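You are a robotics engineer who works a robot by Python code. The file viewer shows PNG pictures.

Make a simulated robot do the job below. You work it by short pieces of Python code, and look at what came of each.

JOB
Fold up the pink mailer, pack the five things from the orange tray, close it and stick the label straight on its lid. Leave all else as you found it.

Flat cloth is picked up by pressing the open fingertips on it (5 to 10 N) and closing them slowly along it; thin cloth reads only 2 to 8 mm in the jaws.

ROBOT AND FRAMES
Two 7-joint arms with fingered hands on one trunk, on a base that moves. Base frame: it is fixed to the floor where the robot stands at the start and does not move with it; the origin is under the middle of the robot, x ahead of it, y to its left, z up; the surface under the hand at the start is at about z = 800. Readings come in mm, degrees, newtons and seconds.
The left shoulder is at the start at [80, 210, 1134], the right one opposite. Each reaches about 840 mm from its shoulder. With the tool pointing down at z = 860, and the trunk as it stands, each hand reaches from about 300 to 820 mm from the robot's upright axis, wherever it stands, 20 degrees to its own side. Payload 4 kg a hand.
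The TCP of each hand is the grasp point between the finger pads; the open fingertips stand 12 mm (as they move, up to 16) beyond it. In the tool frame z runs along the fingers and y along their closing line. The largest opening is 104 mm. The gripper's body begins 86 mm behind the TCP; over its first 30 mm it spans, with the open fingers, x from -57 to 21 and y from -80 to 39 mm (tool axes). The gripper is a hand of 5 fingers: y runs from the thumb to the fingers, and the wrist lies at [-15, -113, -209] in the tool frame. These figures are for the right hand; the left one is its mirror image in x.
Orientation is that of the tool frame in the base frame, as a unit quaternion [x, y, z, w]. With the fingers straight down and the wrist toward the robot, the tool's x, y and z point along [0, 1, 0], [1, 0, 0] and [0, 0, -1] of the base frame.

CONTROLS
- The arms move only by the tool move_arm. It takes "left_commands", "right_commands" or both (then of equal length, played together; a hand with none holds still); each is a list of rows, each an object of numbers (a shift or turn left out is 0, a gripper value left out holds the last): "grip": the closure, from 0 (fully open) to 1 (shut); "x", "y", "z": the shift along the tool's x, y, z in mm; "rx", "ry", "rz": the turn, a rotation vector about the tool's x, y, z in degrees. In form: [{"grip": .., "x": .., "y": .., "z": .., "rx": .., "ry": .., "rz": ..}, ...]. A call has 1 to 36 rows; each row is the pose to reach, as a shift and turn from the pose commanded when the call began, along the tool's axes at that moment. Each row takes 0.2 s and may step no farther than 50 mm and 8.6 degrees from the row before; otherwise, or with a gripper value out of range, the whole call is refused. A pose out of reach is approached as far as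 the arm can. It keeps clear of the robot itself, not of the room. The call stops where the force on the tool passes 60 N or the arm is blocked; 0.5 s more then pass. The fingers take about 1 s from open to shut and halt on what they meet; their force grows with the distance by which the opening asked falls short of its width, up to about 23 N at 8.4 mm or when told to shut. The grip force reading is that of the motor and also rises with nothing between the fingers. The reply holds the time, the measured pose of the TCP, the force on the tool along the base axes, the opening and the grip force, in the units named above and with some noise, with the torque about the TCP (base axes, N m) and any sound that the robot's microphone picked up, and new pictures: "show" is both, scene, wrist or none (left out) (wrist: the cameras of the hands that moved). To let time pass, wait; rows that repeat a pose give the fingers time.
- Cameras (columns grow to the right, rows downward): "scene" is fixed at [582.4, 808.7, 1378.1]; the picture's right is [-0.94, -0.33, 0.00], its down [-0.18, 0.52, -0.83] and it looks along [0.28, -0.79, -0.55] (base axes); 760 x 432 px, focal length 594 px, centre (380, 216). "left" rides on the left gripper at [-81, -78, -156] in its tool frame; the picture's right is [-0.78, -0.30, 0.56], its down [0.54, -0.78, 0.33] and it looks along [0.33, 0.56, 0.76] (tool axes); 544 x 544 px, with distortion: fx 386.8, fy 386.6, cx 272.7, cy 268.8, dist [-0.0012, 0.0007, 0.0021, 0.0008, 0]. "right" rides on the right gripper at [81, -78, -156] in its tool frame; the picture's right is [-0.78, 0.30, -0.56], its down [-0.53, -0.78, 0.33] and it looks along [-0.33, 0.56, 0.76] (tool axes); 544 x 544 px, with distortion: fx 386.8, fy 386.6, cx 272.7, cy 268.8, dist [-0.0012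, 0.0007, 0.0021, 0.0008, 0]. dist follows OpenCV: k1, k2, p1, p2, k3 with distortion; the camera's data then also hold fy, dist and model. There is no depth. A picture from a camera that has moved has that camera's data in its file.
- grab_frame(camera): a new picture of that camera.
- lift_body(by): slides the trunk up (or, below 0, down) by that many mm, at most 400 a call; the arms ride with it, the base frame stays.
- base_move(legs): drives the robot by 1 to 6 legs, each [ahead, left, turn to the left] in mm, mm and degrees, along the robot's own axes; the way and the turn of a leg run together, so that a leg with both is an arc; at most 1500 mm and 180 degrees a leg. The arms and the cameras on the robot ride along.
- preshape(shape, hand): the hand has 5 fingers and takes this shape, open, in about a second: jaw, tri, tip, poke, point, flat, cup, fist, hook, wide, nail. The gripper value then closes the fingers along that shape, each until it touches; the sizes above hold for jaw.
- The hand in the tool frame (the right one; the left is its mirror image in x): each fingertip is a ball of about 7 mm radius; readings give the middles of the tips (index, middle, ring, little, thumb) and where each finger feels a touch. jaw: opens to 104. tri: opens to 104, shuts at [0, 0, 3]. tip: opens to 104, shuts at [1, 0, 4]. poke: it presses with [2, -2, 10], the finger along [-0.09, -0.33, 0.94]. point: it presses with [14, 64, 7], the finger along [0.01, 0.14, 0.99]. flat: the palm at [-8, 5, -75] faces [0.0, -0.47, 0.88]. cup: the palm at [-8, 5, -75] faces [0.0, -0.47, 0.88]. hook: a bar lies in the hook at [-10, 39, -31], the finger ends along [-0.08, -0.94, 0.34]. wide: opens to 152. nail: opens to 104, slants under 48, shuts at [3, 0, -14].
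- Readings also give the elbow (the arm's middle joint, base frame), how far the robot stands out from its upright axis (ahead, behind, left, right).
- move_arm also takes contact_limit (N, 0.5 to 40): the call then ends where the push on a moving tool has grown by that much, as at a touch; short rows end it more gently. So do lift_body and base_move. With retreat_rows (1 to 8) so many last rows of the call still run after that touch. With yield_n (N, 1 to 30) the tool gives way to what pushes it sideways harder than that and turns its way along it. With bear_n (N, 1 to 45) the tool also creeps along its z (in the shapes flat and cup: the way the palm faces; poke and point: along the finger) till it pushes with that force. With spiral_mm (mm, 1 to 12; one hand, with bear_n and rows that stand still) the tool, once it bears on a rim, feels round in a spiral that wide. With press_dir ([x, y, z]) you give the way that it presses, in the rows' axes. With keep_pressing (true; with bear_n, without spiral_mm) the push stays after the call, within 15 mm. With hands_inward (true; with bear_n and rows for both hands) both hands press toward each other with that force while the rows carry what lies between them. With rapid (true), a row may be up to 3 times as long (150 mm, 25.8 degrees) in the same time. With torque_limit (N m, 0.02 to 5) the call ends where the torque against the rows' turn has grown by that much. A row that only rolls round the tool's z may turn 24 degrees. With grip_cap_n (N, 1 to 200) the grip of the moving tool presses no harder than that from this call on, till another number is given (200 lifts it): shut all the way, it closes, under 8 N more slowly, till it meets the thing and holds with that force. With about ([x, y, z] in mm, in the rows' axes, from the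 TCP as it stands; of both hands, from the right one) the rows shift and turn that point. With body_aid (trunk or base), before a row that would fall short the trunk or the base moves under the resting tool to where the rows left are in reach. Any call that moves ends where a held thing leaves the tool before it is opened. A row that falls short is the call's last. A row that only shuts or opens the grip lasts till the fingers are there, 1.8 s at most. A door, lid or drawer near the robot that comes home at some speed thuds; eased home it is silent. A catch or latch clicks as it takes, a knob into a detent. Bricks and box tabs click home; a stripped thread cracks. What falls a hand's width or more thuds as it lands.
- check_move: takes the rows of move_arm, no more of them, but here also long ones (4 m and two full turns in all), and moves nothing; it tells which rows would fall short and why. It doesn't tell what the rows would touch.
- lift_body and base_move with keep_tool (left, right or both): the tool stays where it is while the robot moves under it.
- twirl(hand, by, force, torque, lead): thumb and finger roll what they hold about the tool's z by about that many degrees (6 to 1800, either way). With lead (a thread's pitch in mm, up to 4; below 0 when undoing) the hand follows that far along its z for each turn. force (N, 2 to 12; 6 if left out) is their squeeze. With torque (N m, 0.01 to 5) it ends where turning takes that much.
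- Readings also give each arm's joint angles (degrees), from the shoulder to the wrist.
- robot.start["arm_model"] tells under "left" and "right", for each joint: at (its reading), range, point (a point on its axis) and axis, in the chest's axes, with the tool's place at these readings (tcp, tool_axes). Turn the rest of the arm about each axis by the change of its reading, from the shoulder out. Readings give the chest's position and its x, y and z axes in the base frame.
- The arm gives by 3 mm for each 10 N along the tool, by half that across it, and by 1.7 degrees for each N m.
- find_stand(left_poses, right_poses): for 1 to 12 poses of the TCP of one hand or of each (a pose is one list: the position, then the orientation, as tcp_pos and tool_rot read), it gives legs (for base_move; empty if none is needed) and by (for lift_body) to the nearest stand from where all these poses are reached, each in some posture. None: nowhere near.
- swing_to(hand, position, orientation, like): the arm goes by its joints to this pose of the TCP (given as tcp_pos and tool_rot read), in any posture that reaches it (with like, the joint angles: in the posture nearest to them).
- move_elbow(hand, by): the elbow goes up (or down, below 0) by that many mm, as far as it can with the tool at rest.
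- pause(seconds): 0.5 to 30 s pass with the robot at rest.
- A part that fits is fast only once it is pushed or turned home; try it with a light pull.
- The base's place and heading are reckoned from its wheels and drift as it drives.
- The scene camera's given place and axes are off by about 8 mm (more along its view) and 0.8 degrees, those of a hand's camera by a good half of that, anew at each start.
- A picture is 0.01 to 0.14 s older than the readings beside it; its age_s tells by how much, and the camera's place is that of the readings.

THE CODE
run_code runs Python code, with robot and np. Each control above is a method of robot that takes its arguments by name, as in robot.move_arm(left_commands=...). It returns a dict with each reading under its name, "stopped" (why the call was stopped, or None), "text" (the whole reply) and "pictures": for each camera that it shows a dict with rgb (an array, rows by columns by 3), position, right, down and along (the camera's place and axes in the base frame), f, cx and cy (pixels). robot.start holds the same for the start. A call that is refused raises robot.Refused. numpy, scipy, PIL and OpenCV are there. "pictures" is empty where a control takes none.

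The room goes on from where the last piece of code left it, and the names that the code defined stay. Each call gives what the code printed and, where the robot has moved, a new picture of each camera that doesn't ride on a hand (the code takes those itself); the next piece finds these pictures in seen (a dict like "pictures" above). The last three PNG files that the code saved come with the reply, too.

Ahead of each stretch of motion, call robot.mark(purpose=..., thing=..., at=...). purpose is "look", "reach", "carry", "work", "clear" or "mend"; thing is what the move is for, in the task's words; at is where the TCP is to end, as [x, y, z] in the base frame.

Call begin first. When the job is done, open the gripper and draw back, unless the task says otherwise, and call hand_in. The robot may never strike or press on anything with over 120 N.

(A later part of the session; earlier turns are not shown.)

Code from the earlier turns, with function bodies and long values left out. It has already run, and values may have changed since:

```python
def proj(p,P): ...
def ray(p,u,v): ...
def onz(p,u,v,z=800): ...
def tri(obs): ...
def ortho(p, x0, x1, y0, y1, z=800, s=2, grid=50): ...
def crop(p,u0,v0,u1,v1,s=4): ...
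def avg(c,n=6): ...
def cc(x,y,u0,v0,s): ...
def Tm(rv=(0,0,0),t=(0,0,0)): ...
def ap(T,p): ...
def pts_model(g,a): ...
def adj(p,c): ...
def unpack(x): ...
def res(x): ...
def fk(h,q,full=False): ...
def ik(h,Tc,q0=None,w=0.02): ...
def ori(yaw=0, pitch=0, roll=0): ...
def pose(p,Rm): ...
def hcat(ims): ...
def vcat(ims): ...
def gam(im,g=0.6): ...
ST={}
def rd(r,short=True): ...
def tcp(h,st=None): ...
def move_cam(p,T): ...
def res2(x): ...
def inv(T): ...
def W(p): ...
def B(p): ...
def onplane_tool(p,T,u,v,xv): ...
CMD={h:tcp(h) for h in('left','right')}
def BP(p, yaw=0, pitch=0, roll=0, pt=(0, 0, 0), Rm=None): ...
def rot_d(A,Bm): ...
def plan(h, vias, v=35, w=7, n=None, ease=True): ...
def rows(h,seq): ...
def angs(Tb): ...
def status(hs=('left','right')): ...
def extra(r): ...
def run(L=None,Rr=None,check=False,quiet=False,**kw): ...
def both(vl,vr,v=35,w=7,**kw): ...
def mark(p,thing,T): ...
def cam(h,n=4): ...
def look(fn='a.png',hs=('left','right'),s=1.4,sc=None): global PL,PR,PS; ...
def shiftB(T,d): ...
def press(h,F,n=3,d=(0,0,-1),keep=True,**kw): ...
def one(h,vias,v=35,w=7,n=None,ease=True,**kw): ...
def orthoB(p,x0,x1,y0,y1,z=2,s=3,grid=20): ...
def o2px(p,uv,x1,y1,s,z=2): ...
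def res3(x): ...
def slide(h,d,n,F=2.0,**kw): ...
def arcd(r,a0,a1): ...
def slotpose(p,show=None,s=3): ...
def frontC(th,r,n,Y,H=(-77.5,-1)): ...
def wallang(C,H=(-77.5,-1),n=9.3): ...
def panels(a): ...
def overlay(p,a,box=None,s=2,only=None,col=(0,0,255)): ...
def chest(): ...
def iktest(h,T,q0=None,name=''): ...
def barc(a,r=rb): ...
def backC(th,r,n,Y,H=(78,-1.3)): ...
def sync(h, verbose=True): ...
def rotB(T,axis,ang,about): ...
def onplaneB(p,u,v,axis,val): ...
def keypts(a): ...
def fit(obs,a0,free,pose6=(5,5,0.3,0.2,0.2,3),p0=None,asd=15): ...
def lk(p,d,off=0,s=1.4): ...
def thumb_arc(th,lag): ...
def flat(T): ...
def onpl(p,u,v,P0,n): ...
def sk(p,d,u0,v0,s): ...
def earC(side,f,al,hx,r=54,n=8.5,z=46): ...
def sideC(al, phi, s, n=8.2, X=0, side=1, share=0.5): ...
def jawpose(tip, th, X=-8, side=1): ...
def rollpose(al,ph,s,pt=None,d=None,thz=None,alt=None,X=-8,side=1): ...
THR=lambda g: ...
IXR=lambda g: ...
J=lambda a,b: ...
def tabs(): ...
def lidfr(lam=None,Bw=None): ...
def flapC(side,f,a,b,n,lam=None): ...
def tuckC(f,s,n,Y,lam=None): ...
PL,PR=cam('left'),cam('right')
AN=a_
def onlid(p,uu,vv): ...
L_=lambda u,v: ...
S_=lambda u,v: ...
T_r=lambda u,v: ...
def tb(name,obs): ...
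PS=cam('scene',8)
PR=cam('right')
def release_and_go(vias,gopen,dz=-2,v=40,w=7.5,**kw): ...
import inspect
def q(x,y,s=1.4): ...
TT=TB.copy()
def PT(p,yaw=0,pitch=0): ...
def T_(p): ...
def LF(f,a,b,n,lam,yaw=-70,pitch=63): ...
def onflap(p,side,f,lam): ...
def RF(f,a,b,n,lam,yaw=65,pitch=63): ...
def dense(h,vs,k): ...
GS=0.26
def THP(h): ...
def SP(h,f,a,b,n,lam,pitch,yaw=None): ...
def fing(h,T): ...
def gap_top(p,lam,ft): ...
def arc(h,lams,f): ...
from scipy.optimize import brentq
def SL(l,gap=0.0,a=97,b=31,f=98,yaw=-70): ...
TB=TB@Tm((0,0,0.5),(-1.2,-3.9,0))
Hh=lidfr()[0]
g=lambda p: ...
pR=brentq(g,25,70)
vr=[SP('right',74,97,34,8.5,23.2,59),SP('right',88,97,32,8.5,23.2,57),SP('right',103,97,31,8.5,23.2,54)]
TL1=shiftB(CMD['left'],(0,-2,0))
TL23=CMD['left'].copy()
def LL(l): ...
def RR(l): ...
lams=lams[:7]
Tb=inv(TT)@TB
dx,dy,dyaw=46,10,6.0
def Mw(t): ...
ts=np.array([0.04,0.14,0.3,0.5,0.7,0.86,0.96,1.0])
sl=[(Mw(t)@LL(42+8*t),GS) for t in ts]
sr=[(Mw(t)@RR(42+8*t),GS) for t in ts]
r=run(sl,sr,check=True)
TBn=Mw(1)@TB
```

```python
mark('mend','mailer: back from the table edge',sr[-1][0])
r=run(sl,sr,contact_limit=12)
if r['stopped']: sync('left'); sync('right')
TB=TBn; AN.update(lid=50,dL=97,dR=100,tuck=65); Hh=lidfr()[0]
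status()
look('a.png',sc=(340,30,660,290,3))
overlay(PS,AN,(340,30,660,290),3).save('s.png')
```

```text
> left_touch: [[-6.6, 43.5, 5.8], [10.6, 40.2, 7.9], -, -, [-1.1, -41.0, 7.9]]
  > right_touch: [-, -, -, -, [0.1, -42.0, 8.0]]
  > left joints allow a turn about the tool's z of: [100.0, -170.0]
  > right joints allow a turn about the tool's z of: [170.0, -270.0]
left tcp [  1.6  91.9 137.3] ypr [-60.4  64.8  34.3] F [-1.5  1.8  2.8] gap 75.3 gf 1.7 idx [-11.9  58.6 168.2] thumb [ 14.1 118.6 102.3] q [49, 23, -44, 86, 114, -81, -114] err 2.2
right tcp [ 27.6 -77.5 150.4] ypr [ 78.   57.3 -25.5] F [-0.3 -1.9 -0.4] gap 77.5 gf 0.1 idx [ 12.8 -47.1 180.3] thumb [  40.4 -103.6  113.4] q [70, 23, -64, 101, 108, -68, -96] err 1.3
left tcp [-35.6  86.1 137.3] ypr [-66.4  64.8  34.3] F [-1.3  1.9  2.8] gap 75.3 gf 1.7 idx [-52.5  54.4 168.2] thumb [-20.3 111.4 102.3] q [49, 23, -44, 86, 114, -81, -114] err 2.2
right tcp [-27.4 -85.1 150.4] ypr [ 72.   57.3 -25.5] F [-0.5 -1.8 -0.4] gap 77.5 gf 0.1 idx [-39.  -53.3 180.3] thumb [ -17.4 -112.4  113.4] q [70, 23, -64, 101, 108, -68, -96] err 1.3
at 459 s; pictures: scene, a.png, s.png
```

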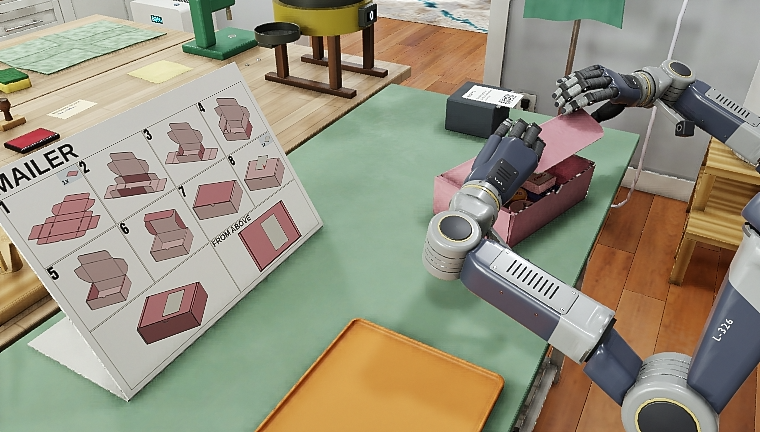

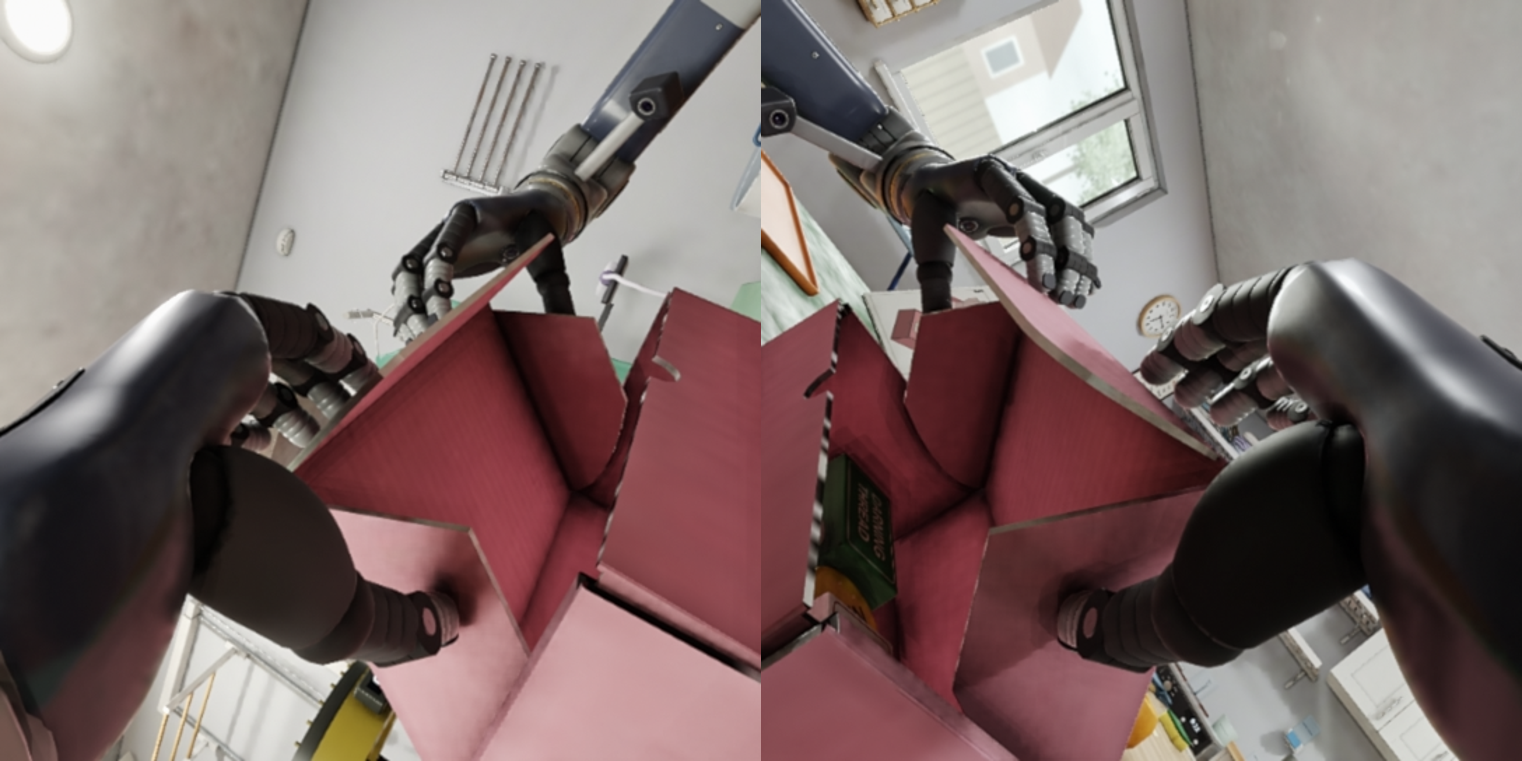

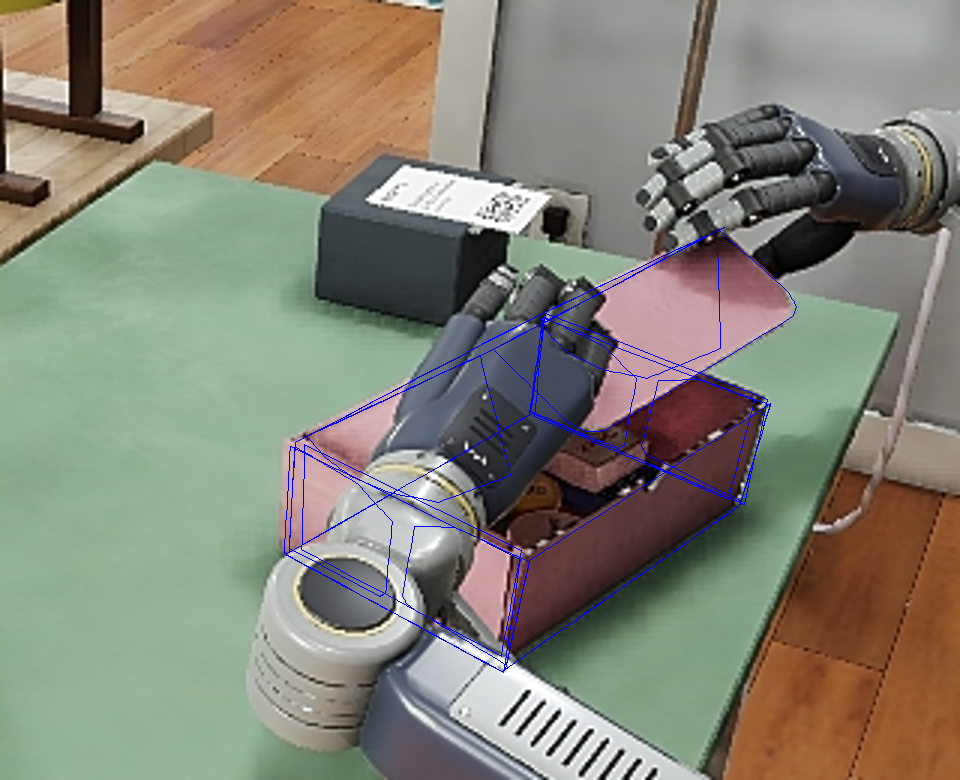

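```python
def PIN(lam,ft,s,af,gapF=0,gapT=0,Y=25,yaw=0):
    H,u,m=lidfr(lam); Th=tuckC(ft,s,8.5+gapT,Y,lam); F=H+af*u-(8.5+gapF)*m; F[1]=Y
    d=np.linalg.norm(F-Th); hs=d/2; p=np.degrees(np.arctan2(F[2]-Th[2],F[0]-Th[0])+np.arctan2(1.5,d))
    return BP(Th,yaw,p,0,(0.6,-hs,2.6)),float(np.clip((59.3-hs)/53,0,1)),round(d,1),round(p,1)
for args in [(50,52,42,85,25,12),(50,52,42,82,18,0),(51,66,42,78,9),(53,82,42,76,0),(57,96,42,78,0),(62,107,42,82,0),(69,107,42,82,0)]:
    T,g_,d,p=PIN(*args); print(args,round(g_,2),d,p,B(ap(T,[[0,-d/2,2.6]]))[0])
def THpose(p,yaw,pitch,roll,g): return (BP(p,yaw,pitch,roll,(0,-(59.3-53*g),2.6)),g)
Tpre,gpre=PIN(50,52,42,85,25,12)[:2]
vl=[(shiftB(CMD['left'],(0,15,13)),GS),THpose((-45,140,152),-55,45,20,0.22),THpose((-85,100,198),-25,12,5,0.12),(Tpre,gpre)]
sl=plan('left',vl,v=30,w=7.5)
TRh=shiftB(CMD['right'],(1,-10,-2))
sr=plan('right',[TRh],n=2); sr+= [sr[-1]]*(len(sl)-2)
r=run(sl,sr,check=True)
qq=None
for T,g_ in sl[::3]+[sl[-1]]: qq=iktest('left',T,qq)
```

```text
(50, 52, 42, 85, 25, 12) 0.0 119.0 -12.5 [-81.4  24.4 183.4]
(50, 52, 42, 82, 18, 0) 0.05 113.4 -10.8 [-78.9  24.4 171.6]
(51, 66, 42, 78, 9) 0.09 109.2 -9.7 [-79.   24.4 158.5]
(53, 82, 42, 76, 0) 0.18 100.0 -7.1 [-76.7  24.4 142.2]
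(57, 96, 42, 78, 0) 0.26 90.8 2.0 [-73.7  24.4 123.8]
(62, 107, 42, 82, 0) 0.35 81.0 12.0 [-70.   24.4 106.6]
(69, 107, 42, 82, 0) 0.35 81.0 19.0 [-72.7  24.4  88.3]
CHECK 18 every row is in reach
left fingertips at the last pose, as now bent (base frame): [[676.0, -100.0, 962.0], [682.0, -84.0, 961.0], [687.0, -67.0, 966.0], [698.0, -56.0, 977.0], [599.0, -53.0, 982.0]]
right fingertips at the last pose, as now bent (base frame): [[587.0, -144.0, 979.0], [598.0, -154.0, 987.0], [605.0, -166.0, 995.0], [604.0, -181.0, 1011.0], [578.0, -207.0, 912.0]]
 [  49.   25.  -43.   85.  116.  -82. -112.] err 0.0 elbow [-395.  277.   53.] wrist [-112.  325.  143.]
 [ 54.  24. -44. 104.  97. -71. -83.] err 0.0 elbow [-406.  276.   51.] wrist [-158.  308.  217.]
 [ 50.  29. -44. 117.  70. -69. -44.] err 0.0 elbow [-385.  293.   62.] wrist [-188.  263.  288.]
 [ 36.  43. -43. 122.  47. -83.  -5.] err 0.0 elbow [-315.  316.  102.] wrist [-195.  199.  352.]
 [  22.   59.  -44.  115.   39. -103.   22.] err 0.0 elbow [-236.  304.  162.] wrist [-172.  130.  400.]
 [  10.   65.  -46.  100.   37. -113.   40.] err 0.0 elbow [-196.  262.  193.] wrist [-118.   66.  408.]
 [   6.   68.  -49.   91.   40. -114.   49.] err 0.0 elbow [-185.  249.  208.] wrist [-88.  39. 402.]
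at 459 s; pictures: scene
```

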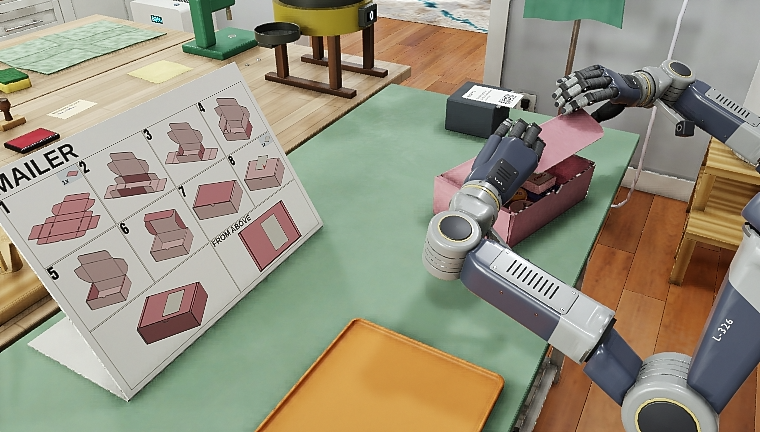

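```python
def THK(lam,ft,s,gapT,pitch,g,Y=25): return THpose(tuckC(ft,s,8.5+gapT,Y,lam),0,pitch,0,g)
vl=[(shiftB(CMD['left'],(0,15,13)),GS),THpose((-45,140,152),-55,45,20,0.22),THpose((-85,98,196),-25,14,5,0.15),THK(50,52,42,12,-1,0.12)]
sl=plan('left',vl,v=30,w=7.5)
sr=plan('right',[TRh],n=2); sr+= [sr[-1]]*(len(sl)-2)
mark('reach','tuck of the mailer lid',vl[-1][0])
r=run(sl,sr)
look('a.png',sc=(340,10,660,290,3))
AN.update(tuck=53,dL=88,dR=88)
overlay(PS,AN,(340,10,660,290),3).save('s.png')
```

```text
> right_touch: [[6.9, 41.2, 6.9], -, -, -, -]
  > left joints allow a turn about the tool's z of: [160.0, -100.0]
  > right joints allow a turn about the tool's z of: [170.0, -270.0]
left tcp [-28.1  24.3 186.1] ypr [ 0.1 -1.1  0.1] F [0.4 0.  0.8] gap 89.1 gf 0.0 idx [ 23.6  18.4 180.9] thumb [-81.1  24.3 183.2] q [11, 70, -56, 103, 37, -110, 56] err 1.4
right tcp [-24.8 -95.  148.1] ypr [ 72.   57.8 -25.5] F [-1.4  0.8  3.3] gap 77.8 gf 0.1 idx [-36.1 -61.5 178.4] thumb [ -14.6 -122.   110.9] q [71, 23, -63, 100, 109, -70, -96] err 1.0
at 463 s; pictures: scene, a.png, s.png
```

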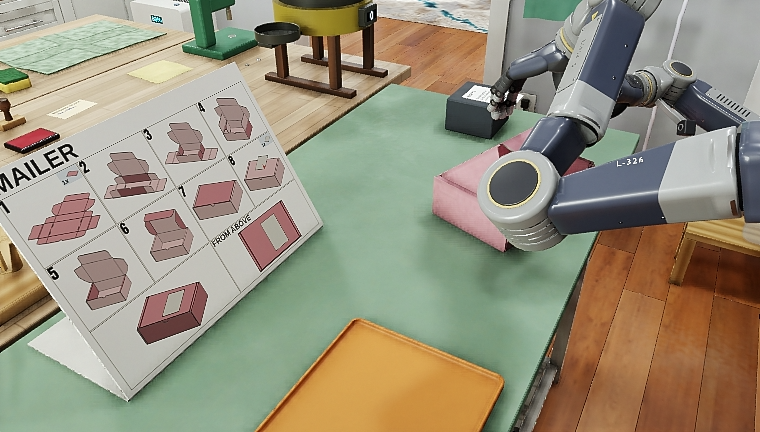

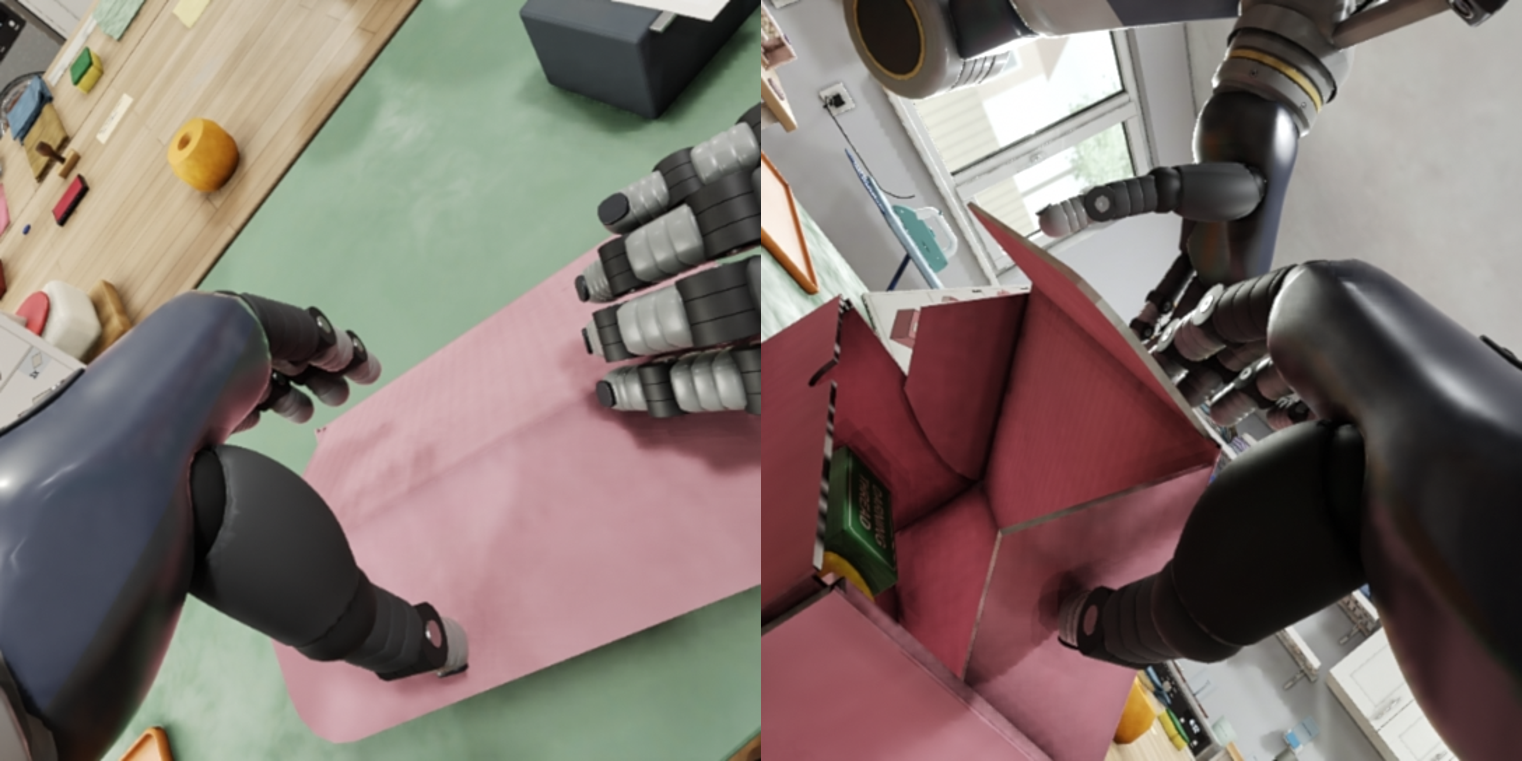

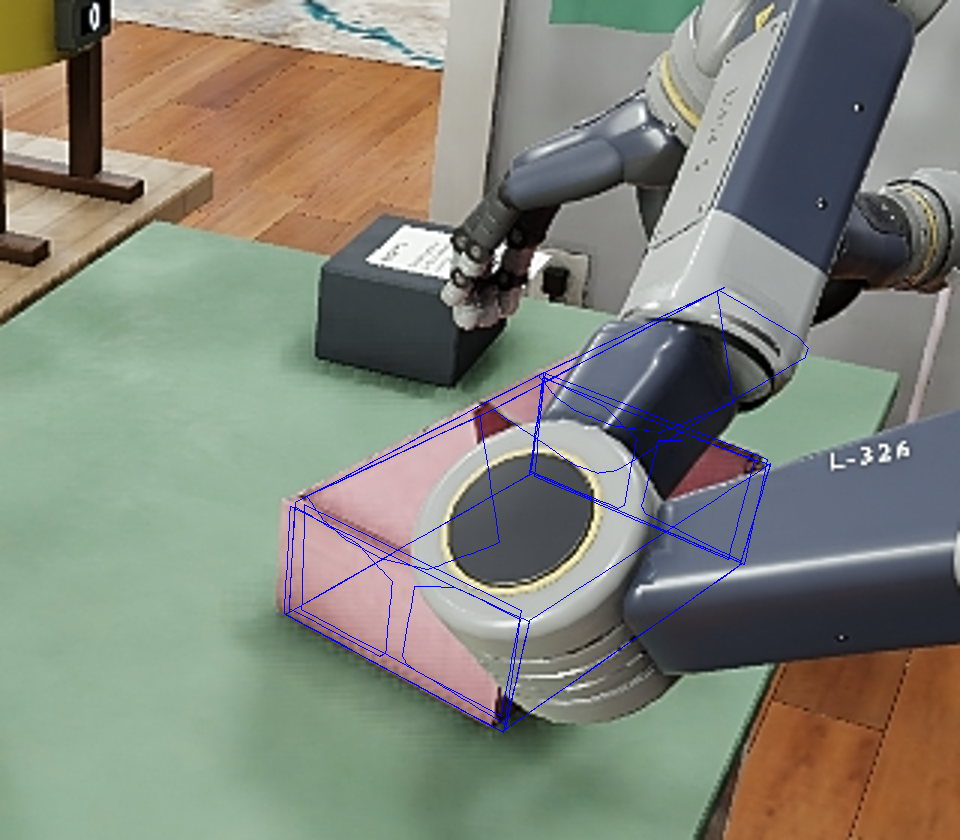

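```python
obs=lk(PR,{'lid0L':(985,478),'lid1L':(1030,287),'d1L':(921,307),'d2L':(905,392),'d1R':(1000,532),'lid1R':(1219,452),'outLF':(838,298),'outRF':(833,590)},761)+lk(PL,{'lid0L':(325,431)})+sk(PS,{'outLB':(283,499),'baseLB':(278,609),'baseLF':(496,724),'lid1L':(478,405),'outRF':(766,460)},340,10,3)
D,a=fit(obs,AN,['lid','dL','dR'],pose6=(10,10,0.5,0.3,0.3,5),asd=20)
TB_save=TB; TB=TB@D
hcat([overlay(PL,a,(150,140,544,544),2),overlay(PR,a,(0,120,374,544),2)]).save('b.png')
TB=TB_save
```

```text
pose [ 5.  -0.1 -2.4  0.  -0.3  0.1] angles {'lid': 49.7, 'dL': 90.1, 'dR': 92.7} res px [1.7 4.5 0.6 1.6 0.6 0.9 5.7 0.6 3.6 2.5 1.1 2.3 2.8 2. ]
at 463 s; pictures: b.png
```

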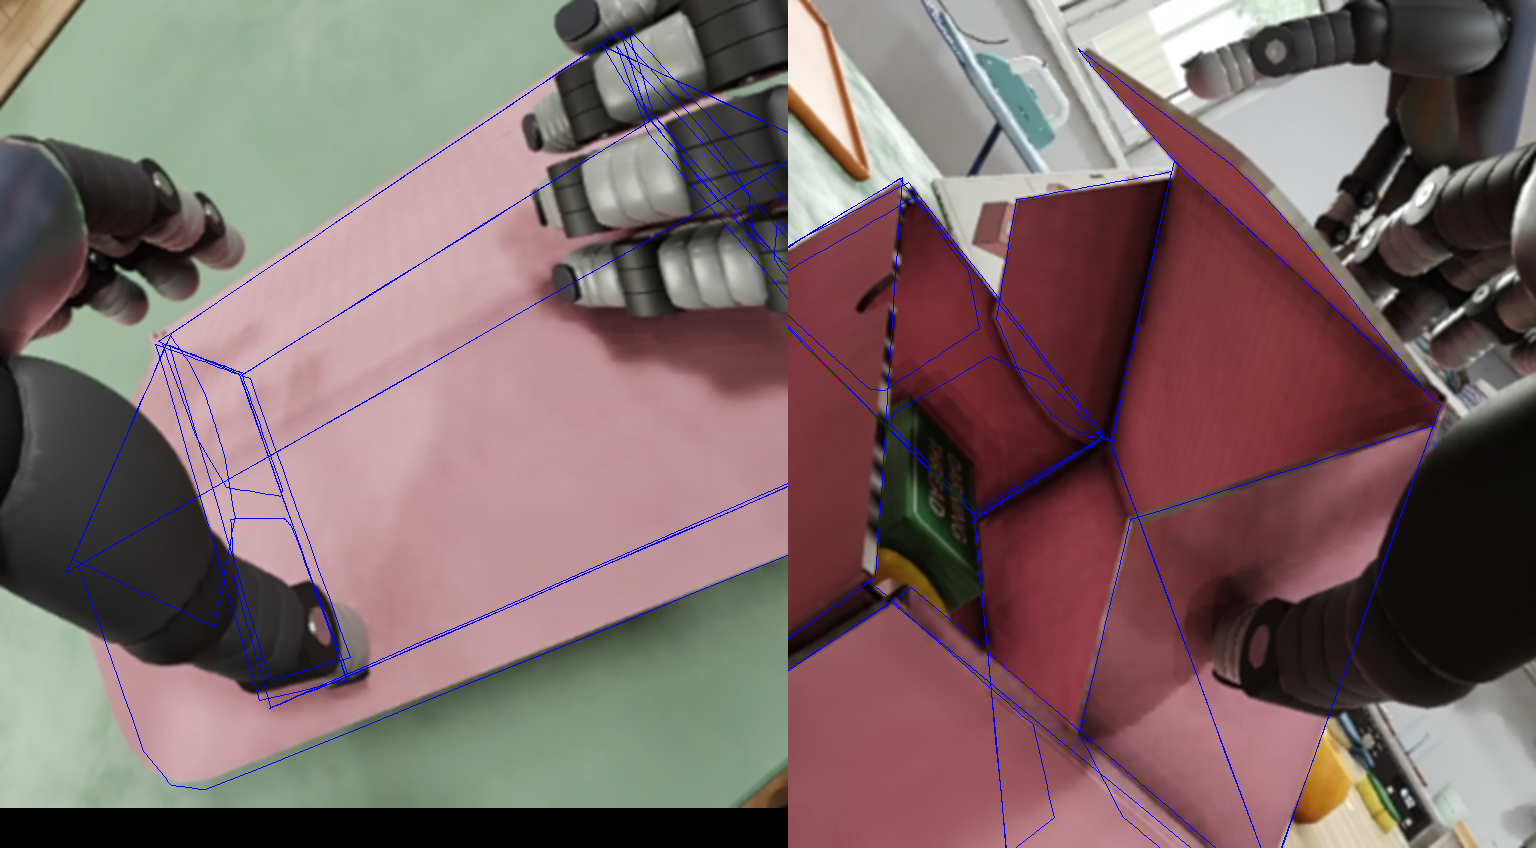

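```python
TB=TB@Tm((0,0,0.1),(4.5,0,-1.5)); AN.update(lid=49.7,dL=89,dR=89); Hh=lidfr()[0]
vl=[THK(50,53,43,1,-1,0.12),THK(51,68,43,0,-2,0.14),PIN(54,85,43,78,3)[:2],PIN(58,97,43,79)[:2],PIN(61,107,43,82)[:2]]
print([round(v_[1],2) for v_ in vl])
mark('work','tuck of the mailer lid',vl[-1][0])
r=one('left',vl,v=14,contact_limit=14)
if r['stopped']: sync('left')
status(['right'])
look('a.png',sc=(340,10,660,290,3))
AN.update(lid=61,tuck=107)
hcat([overlay(PL,AN,(150,140,544,544),2,only=('lid','tuck','F')),overlay(PR,AN,(0,120,374,544),2,only=('lid','tuck','F'))]).save('s.png')
```

```text
[0.12, 0.14, 0.19, 0.27, 0.35]
  > left_touch: [[-5.7, 37.8, 8.4], [13.6, 41.3, 10.6], [28.4, 34.4, 5.2], -, [1.1, -36.8, 7.5]]
  > left joints allow a turn about the tool's z of: [230.0, -30.0]
left tcp [-29.5  23.  119.4] ypr [-0.  11.7  0.2] F [-1.2  0.2  3.8] gap 68.8 gf 4.9 idx [ 11.5  16.5 123.9] thumb [-70.2  23.8 108.2] q [20, 59, -75, 112, 17, -96, 64] err 1.8
right tcp [-29.8 -93.5 148.6] ypr [ 71.9  57.4 -25.6] F [0.3 0.7 0.3] gap 79.2 gf 0.1 idx [-40.7 -60.9 177.6] thumb [ -19.7 -120.7  111.6] q [71, 23, -63, 100, 109, -70, -96] err 1.4
at 467 s; pictures: scene, a.png, s.png
```

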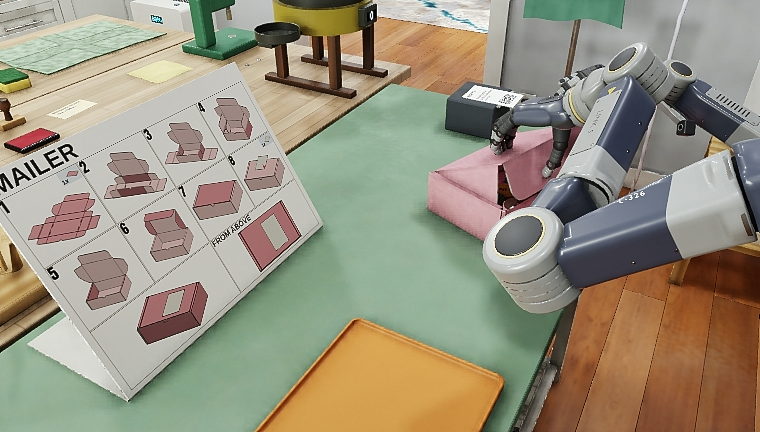

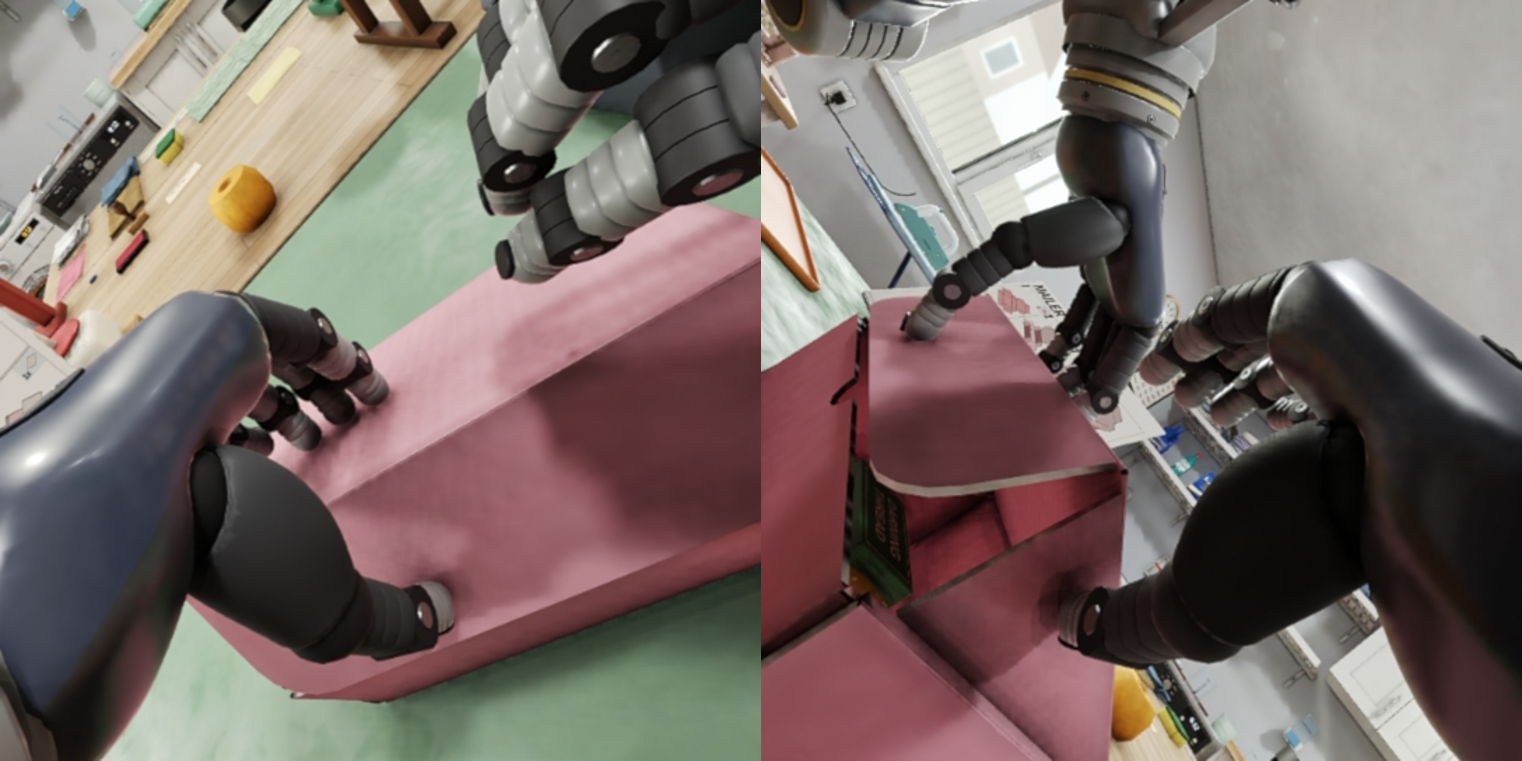

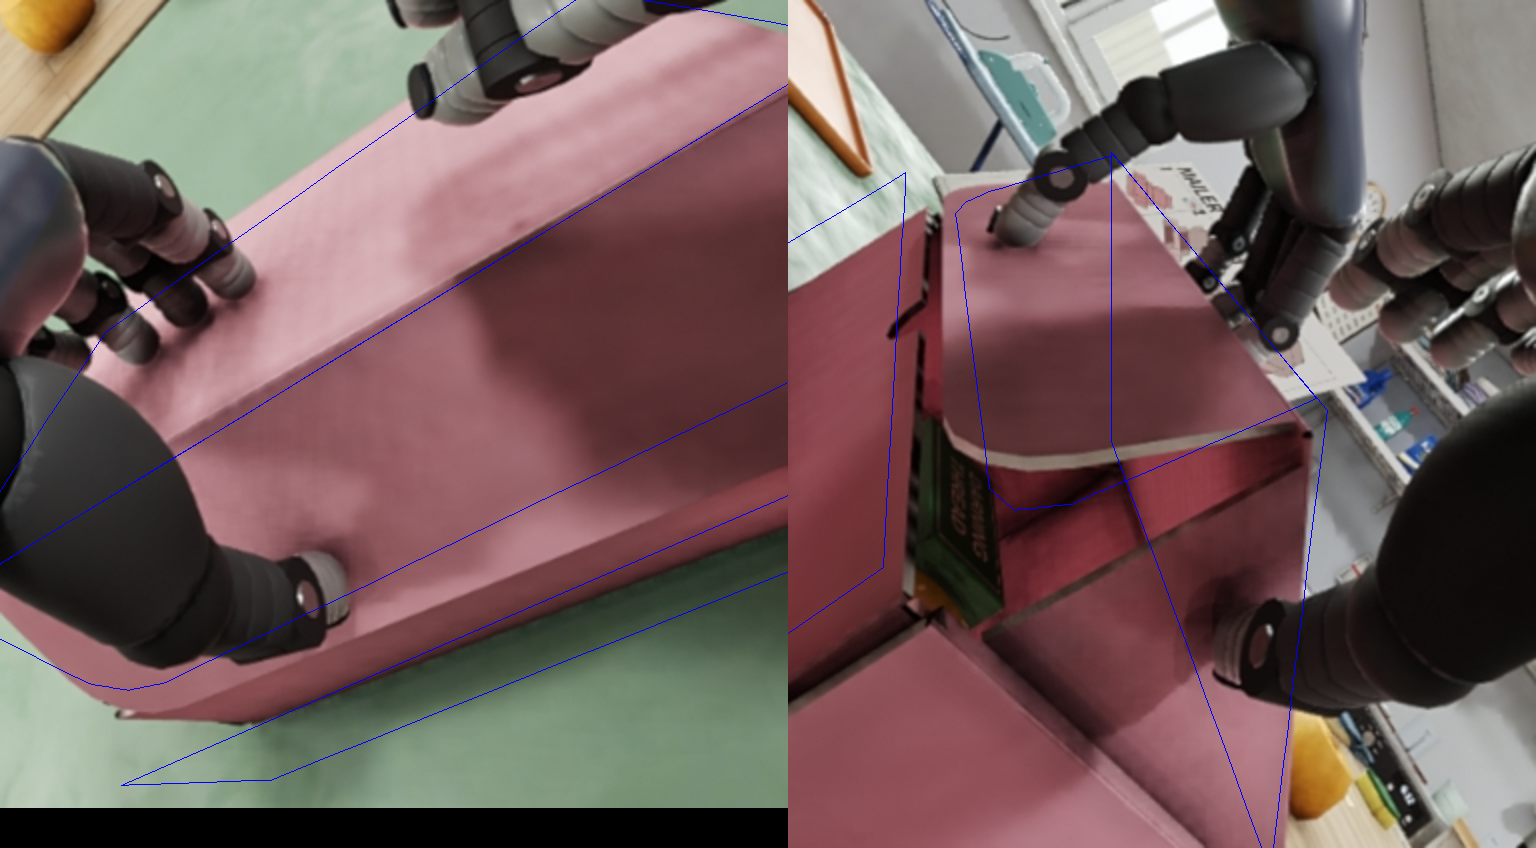

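```python
src=inspect.getsource(keypts).replace("    return K","    K['tL']=P['tuck'][4]; K['tR']=P['tuck'][3]; K['tsR']=P['tuck'][1]; K['tsL']=P['tuck'][6]\n    return K")
exec(src)
hcat([crop(PR,0,200,300,500,3),crop(PS,410,120,610,250,4)]).save('a.png')
a0=dict(AN); a0.update(lid=64,tuck=92)
obs=lk(PR,{'lid1R':(1126,470),'d1R':(899,612),'outRF':(861,604),'topRF':(843,587),'nR':(835,398)},761)+lk(PL,{'topLF':(298,697)})
obs=obs[:4]+obs[5:]+sk(PS,{'outLB':(429,175),'baseLB':(428,208),'lid1L':(501,165)},0,0,1)
D,a=fit(obs,a0,['lid','dR'],pose6=(15,10,1,0.3,0.3,5),asd=20)
TB_save=TB; TB=TB@D
hcat([overlay(PL,a,(150,140,544,544),2,only=('lid','tuck','F')),overlay(PR,a,(0,120,374,544),2,only=('lid','tuck','F','Ro','Ri','dR'))]).save('b.png')
TB=TB_save
```

```text
pose [11.5 -5.7 -0.3 -0.2 -0.1 -2.6] angles {'lid': 64.0, 'dR': 93.3} res px [7.  1.1 3.9 1.4 0.8 2.6 2.4 0.9]
at 467 s; pictures: a.png, b.png
```

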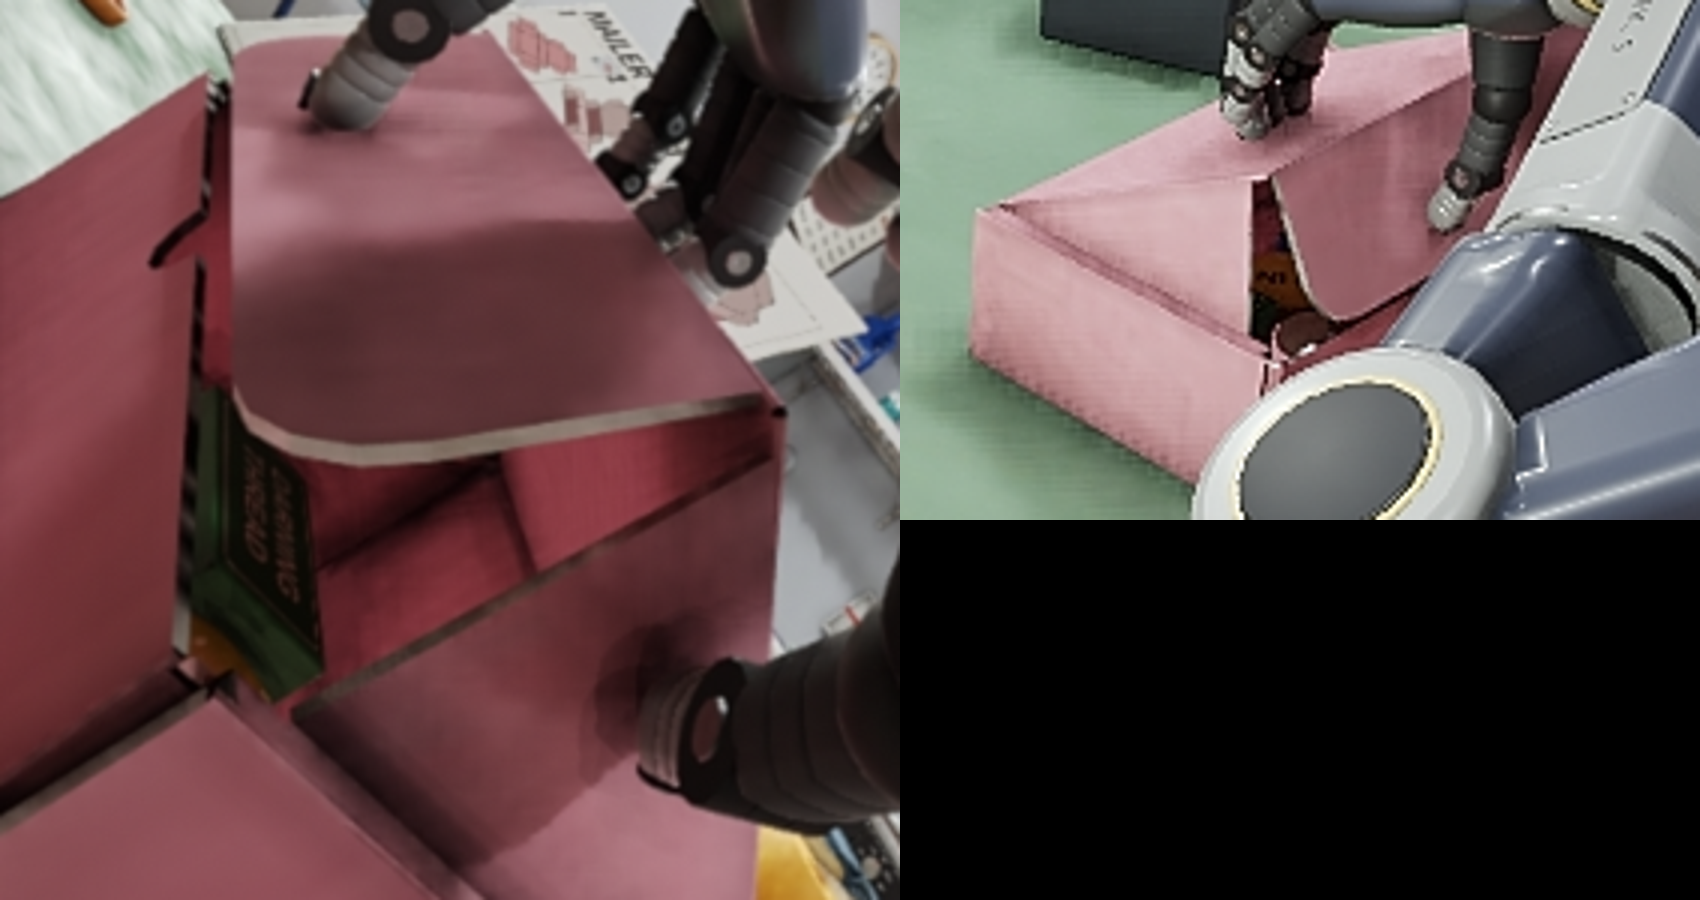

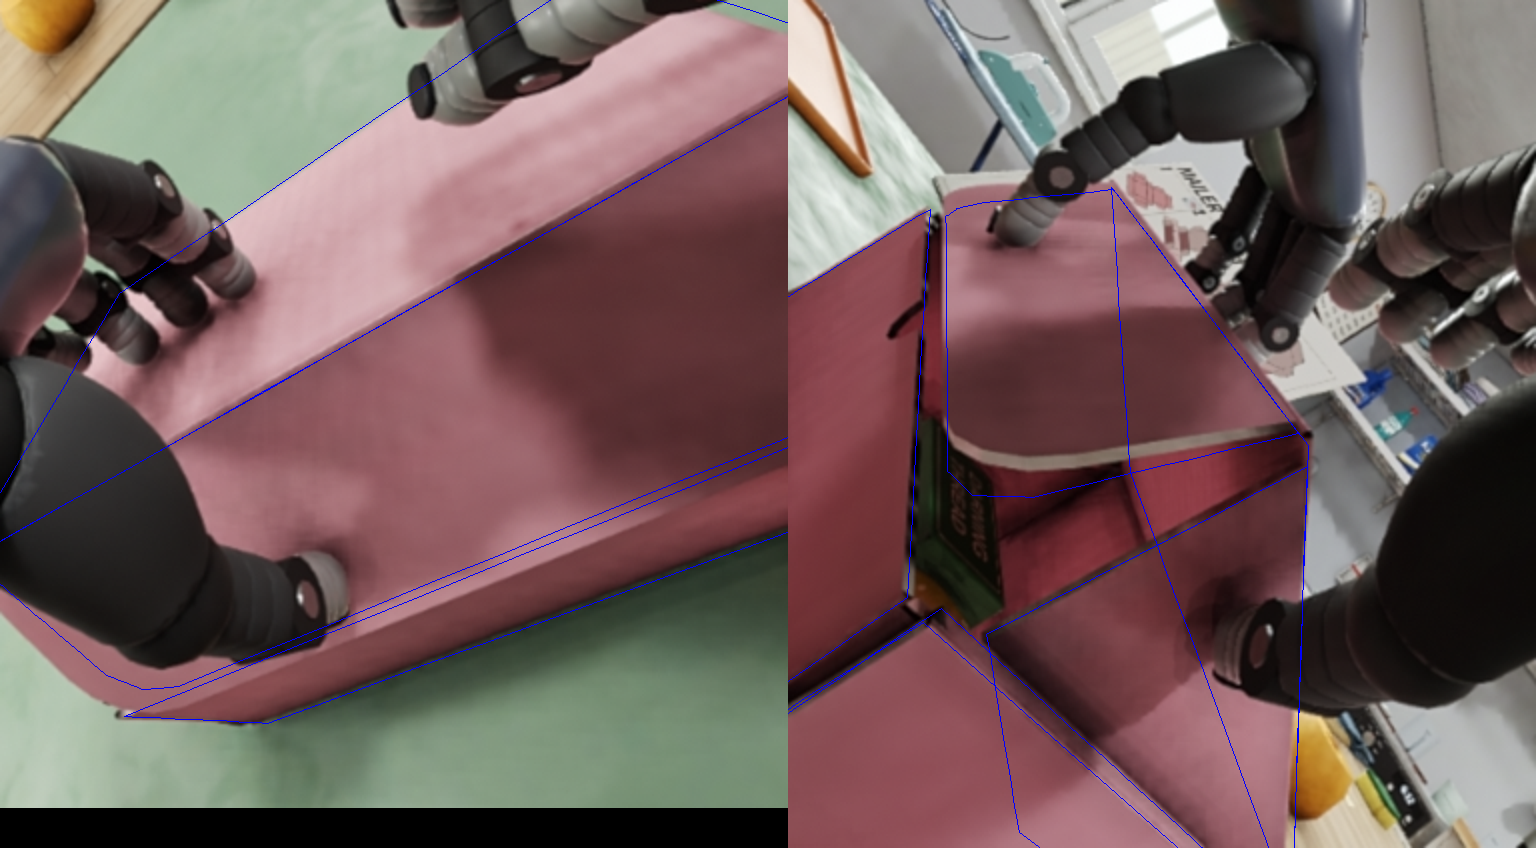

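```python
GB=0.12; hb=59.3-53*GB
def BS(X,Z=52,yaw=87,pitch=10,Y=22): return BP((X,Y,Z),yaw,pitch,0,(6,hb,3.7))
vr=[(BP((5,-128,172),76,48,-15),0.24),(BP((88,-105,152),84,26,0),0.16),(BS(110,118),GB),(BS(108),GB)]
sr=plan('right',vr,v=32,w=7.5)
r=run(None,sr,check=True)
qq=None
for T,g_ in vr+[(BS(88),0)]: qq=iktest('right',T,qq); print('   thumb',B(ap(T,[[0,-hb,2.5]]))[0],'cam',B(ap(T,[[81,-78,-156]]))[0])
print('left cam',B(ap(CMD['left'],[[-81,-78,-156]]))[0])
```

```text
CHECK 12 every row is in reach
right fingertips at the last pose, as now bent (base frame): [[754.0, -144.0, 850.0], [769.0, -152.0, 851.0], [782.0, -161.0, 853.0], [796.0, -169.0, 869.0], [713.0, -226.0, 835.0]]
 [ 63.  41. -58.  92. 112. -69. -79.] err 0.0 elbow [-317. -409.  101.] wrist [ -51. -352.  230.]
   thumb [   7.2 -163.1  132.4] cam [-123.2 -269.3  195.9]
 [ 39.  67. -59.  62. 112. -76. -66.] err 0.0 elbow [-187. -405.  209.] wrist [  83. -299.  290.]
   thumb [  83.1 -151.2  126.5] cam [  -7.  -234.3  258. ]
 [ 22.  76. -66.  48. 104. -73. -62.] err 0.0 elbow [-132. -335.  252.] wrist [ 120. -180.  299.]
   thumb [110.5 -82.7 100.8] cam [  26.9 -130.5  252.5]
 [ 21.  69. -68.  46. 103. -69. -68.] err 0.0 elbow [-142. -330.  221.] wrist [ 118. -180.  233.]
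   thumb [108.5 -82.7  34.8] cam [  24.9 -130.5  186.5]
 [ 25.  67. -69.  53. 101. -68. -64.] err 0.0 elbow [-151. -346.  212.] wrist [  98. -180.  233.]
   thumb [ 88.5 -82.7  34.8] cam [   4.9 -130.5  186.5]
left cam [-138.2  -56.6  256. ]
at 467 s; pictures: scene
```

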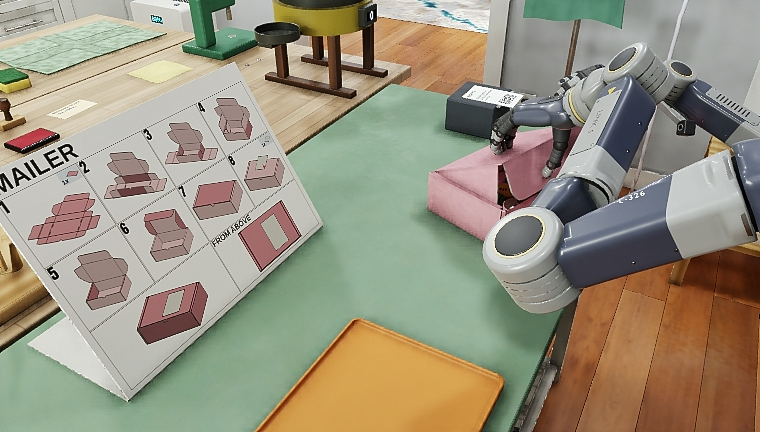

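```python
mark('reach','back wall of the mailer, to stop it',BS(90))
r=run(None,sr)
look('a.png',sc=(380,40,640,270,4))
```

```text
> left_touch: [[-6.5, 37.4, 9.5], [14.0, 40.1, 10.9], -, -, [-0.2, -36.5, 7.1]]
  > right joints allow a turn about the tool's z of: [190.0, -30.0]
right tcp [111.1 -31.4  45.9] ypr [86.8 10.1  0.1] F [ 0.2 -0.2 -0.6] gap 91.2 gf 0.1 idx [107.9  20.6  50.8] thumb [109.9 -82.6  33.9] q [22, 70, -69, 47, 103, -68, -68] err 0.6
at 470 s; pictures: scene, a.png, s.png
```

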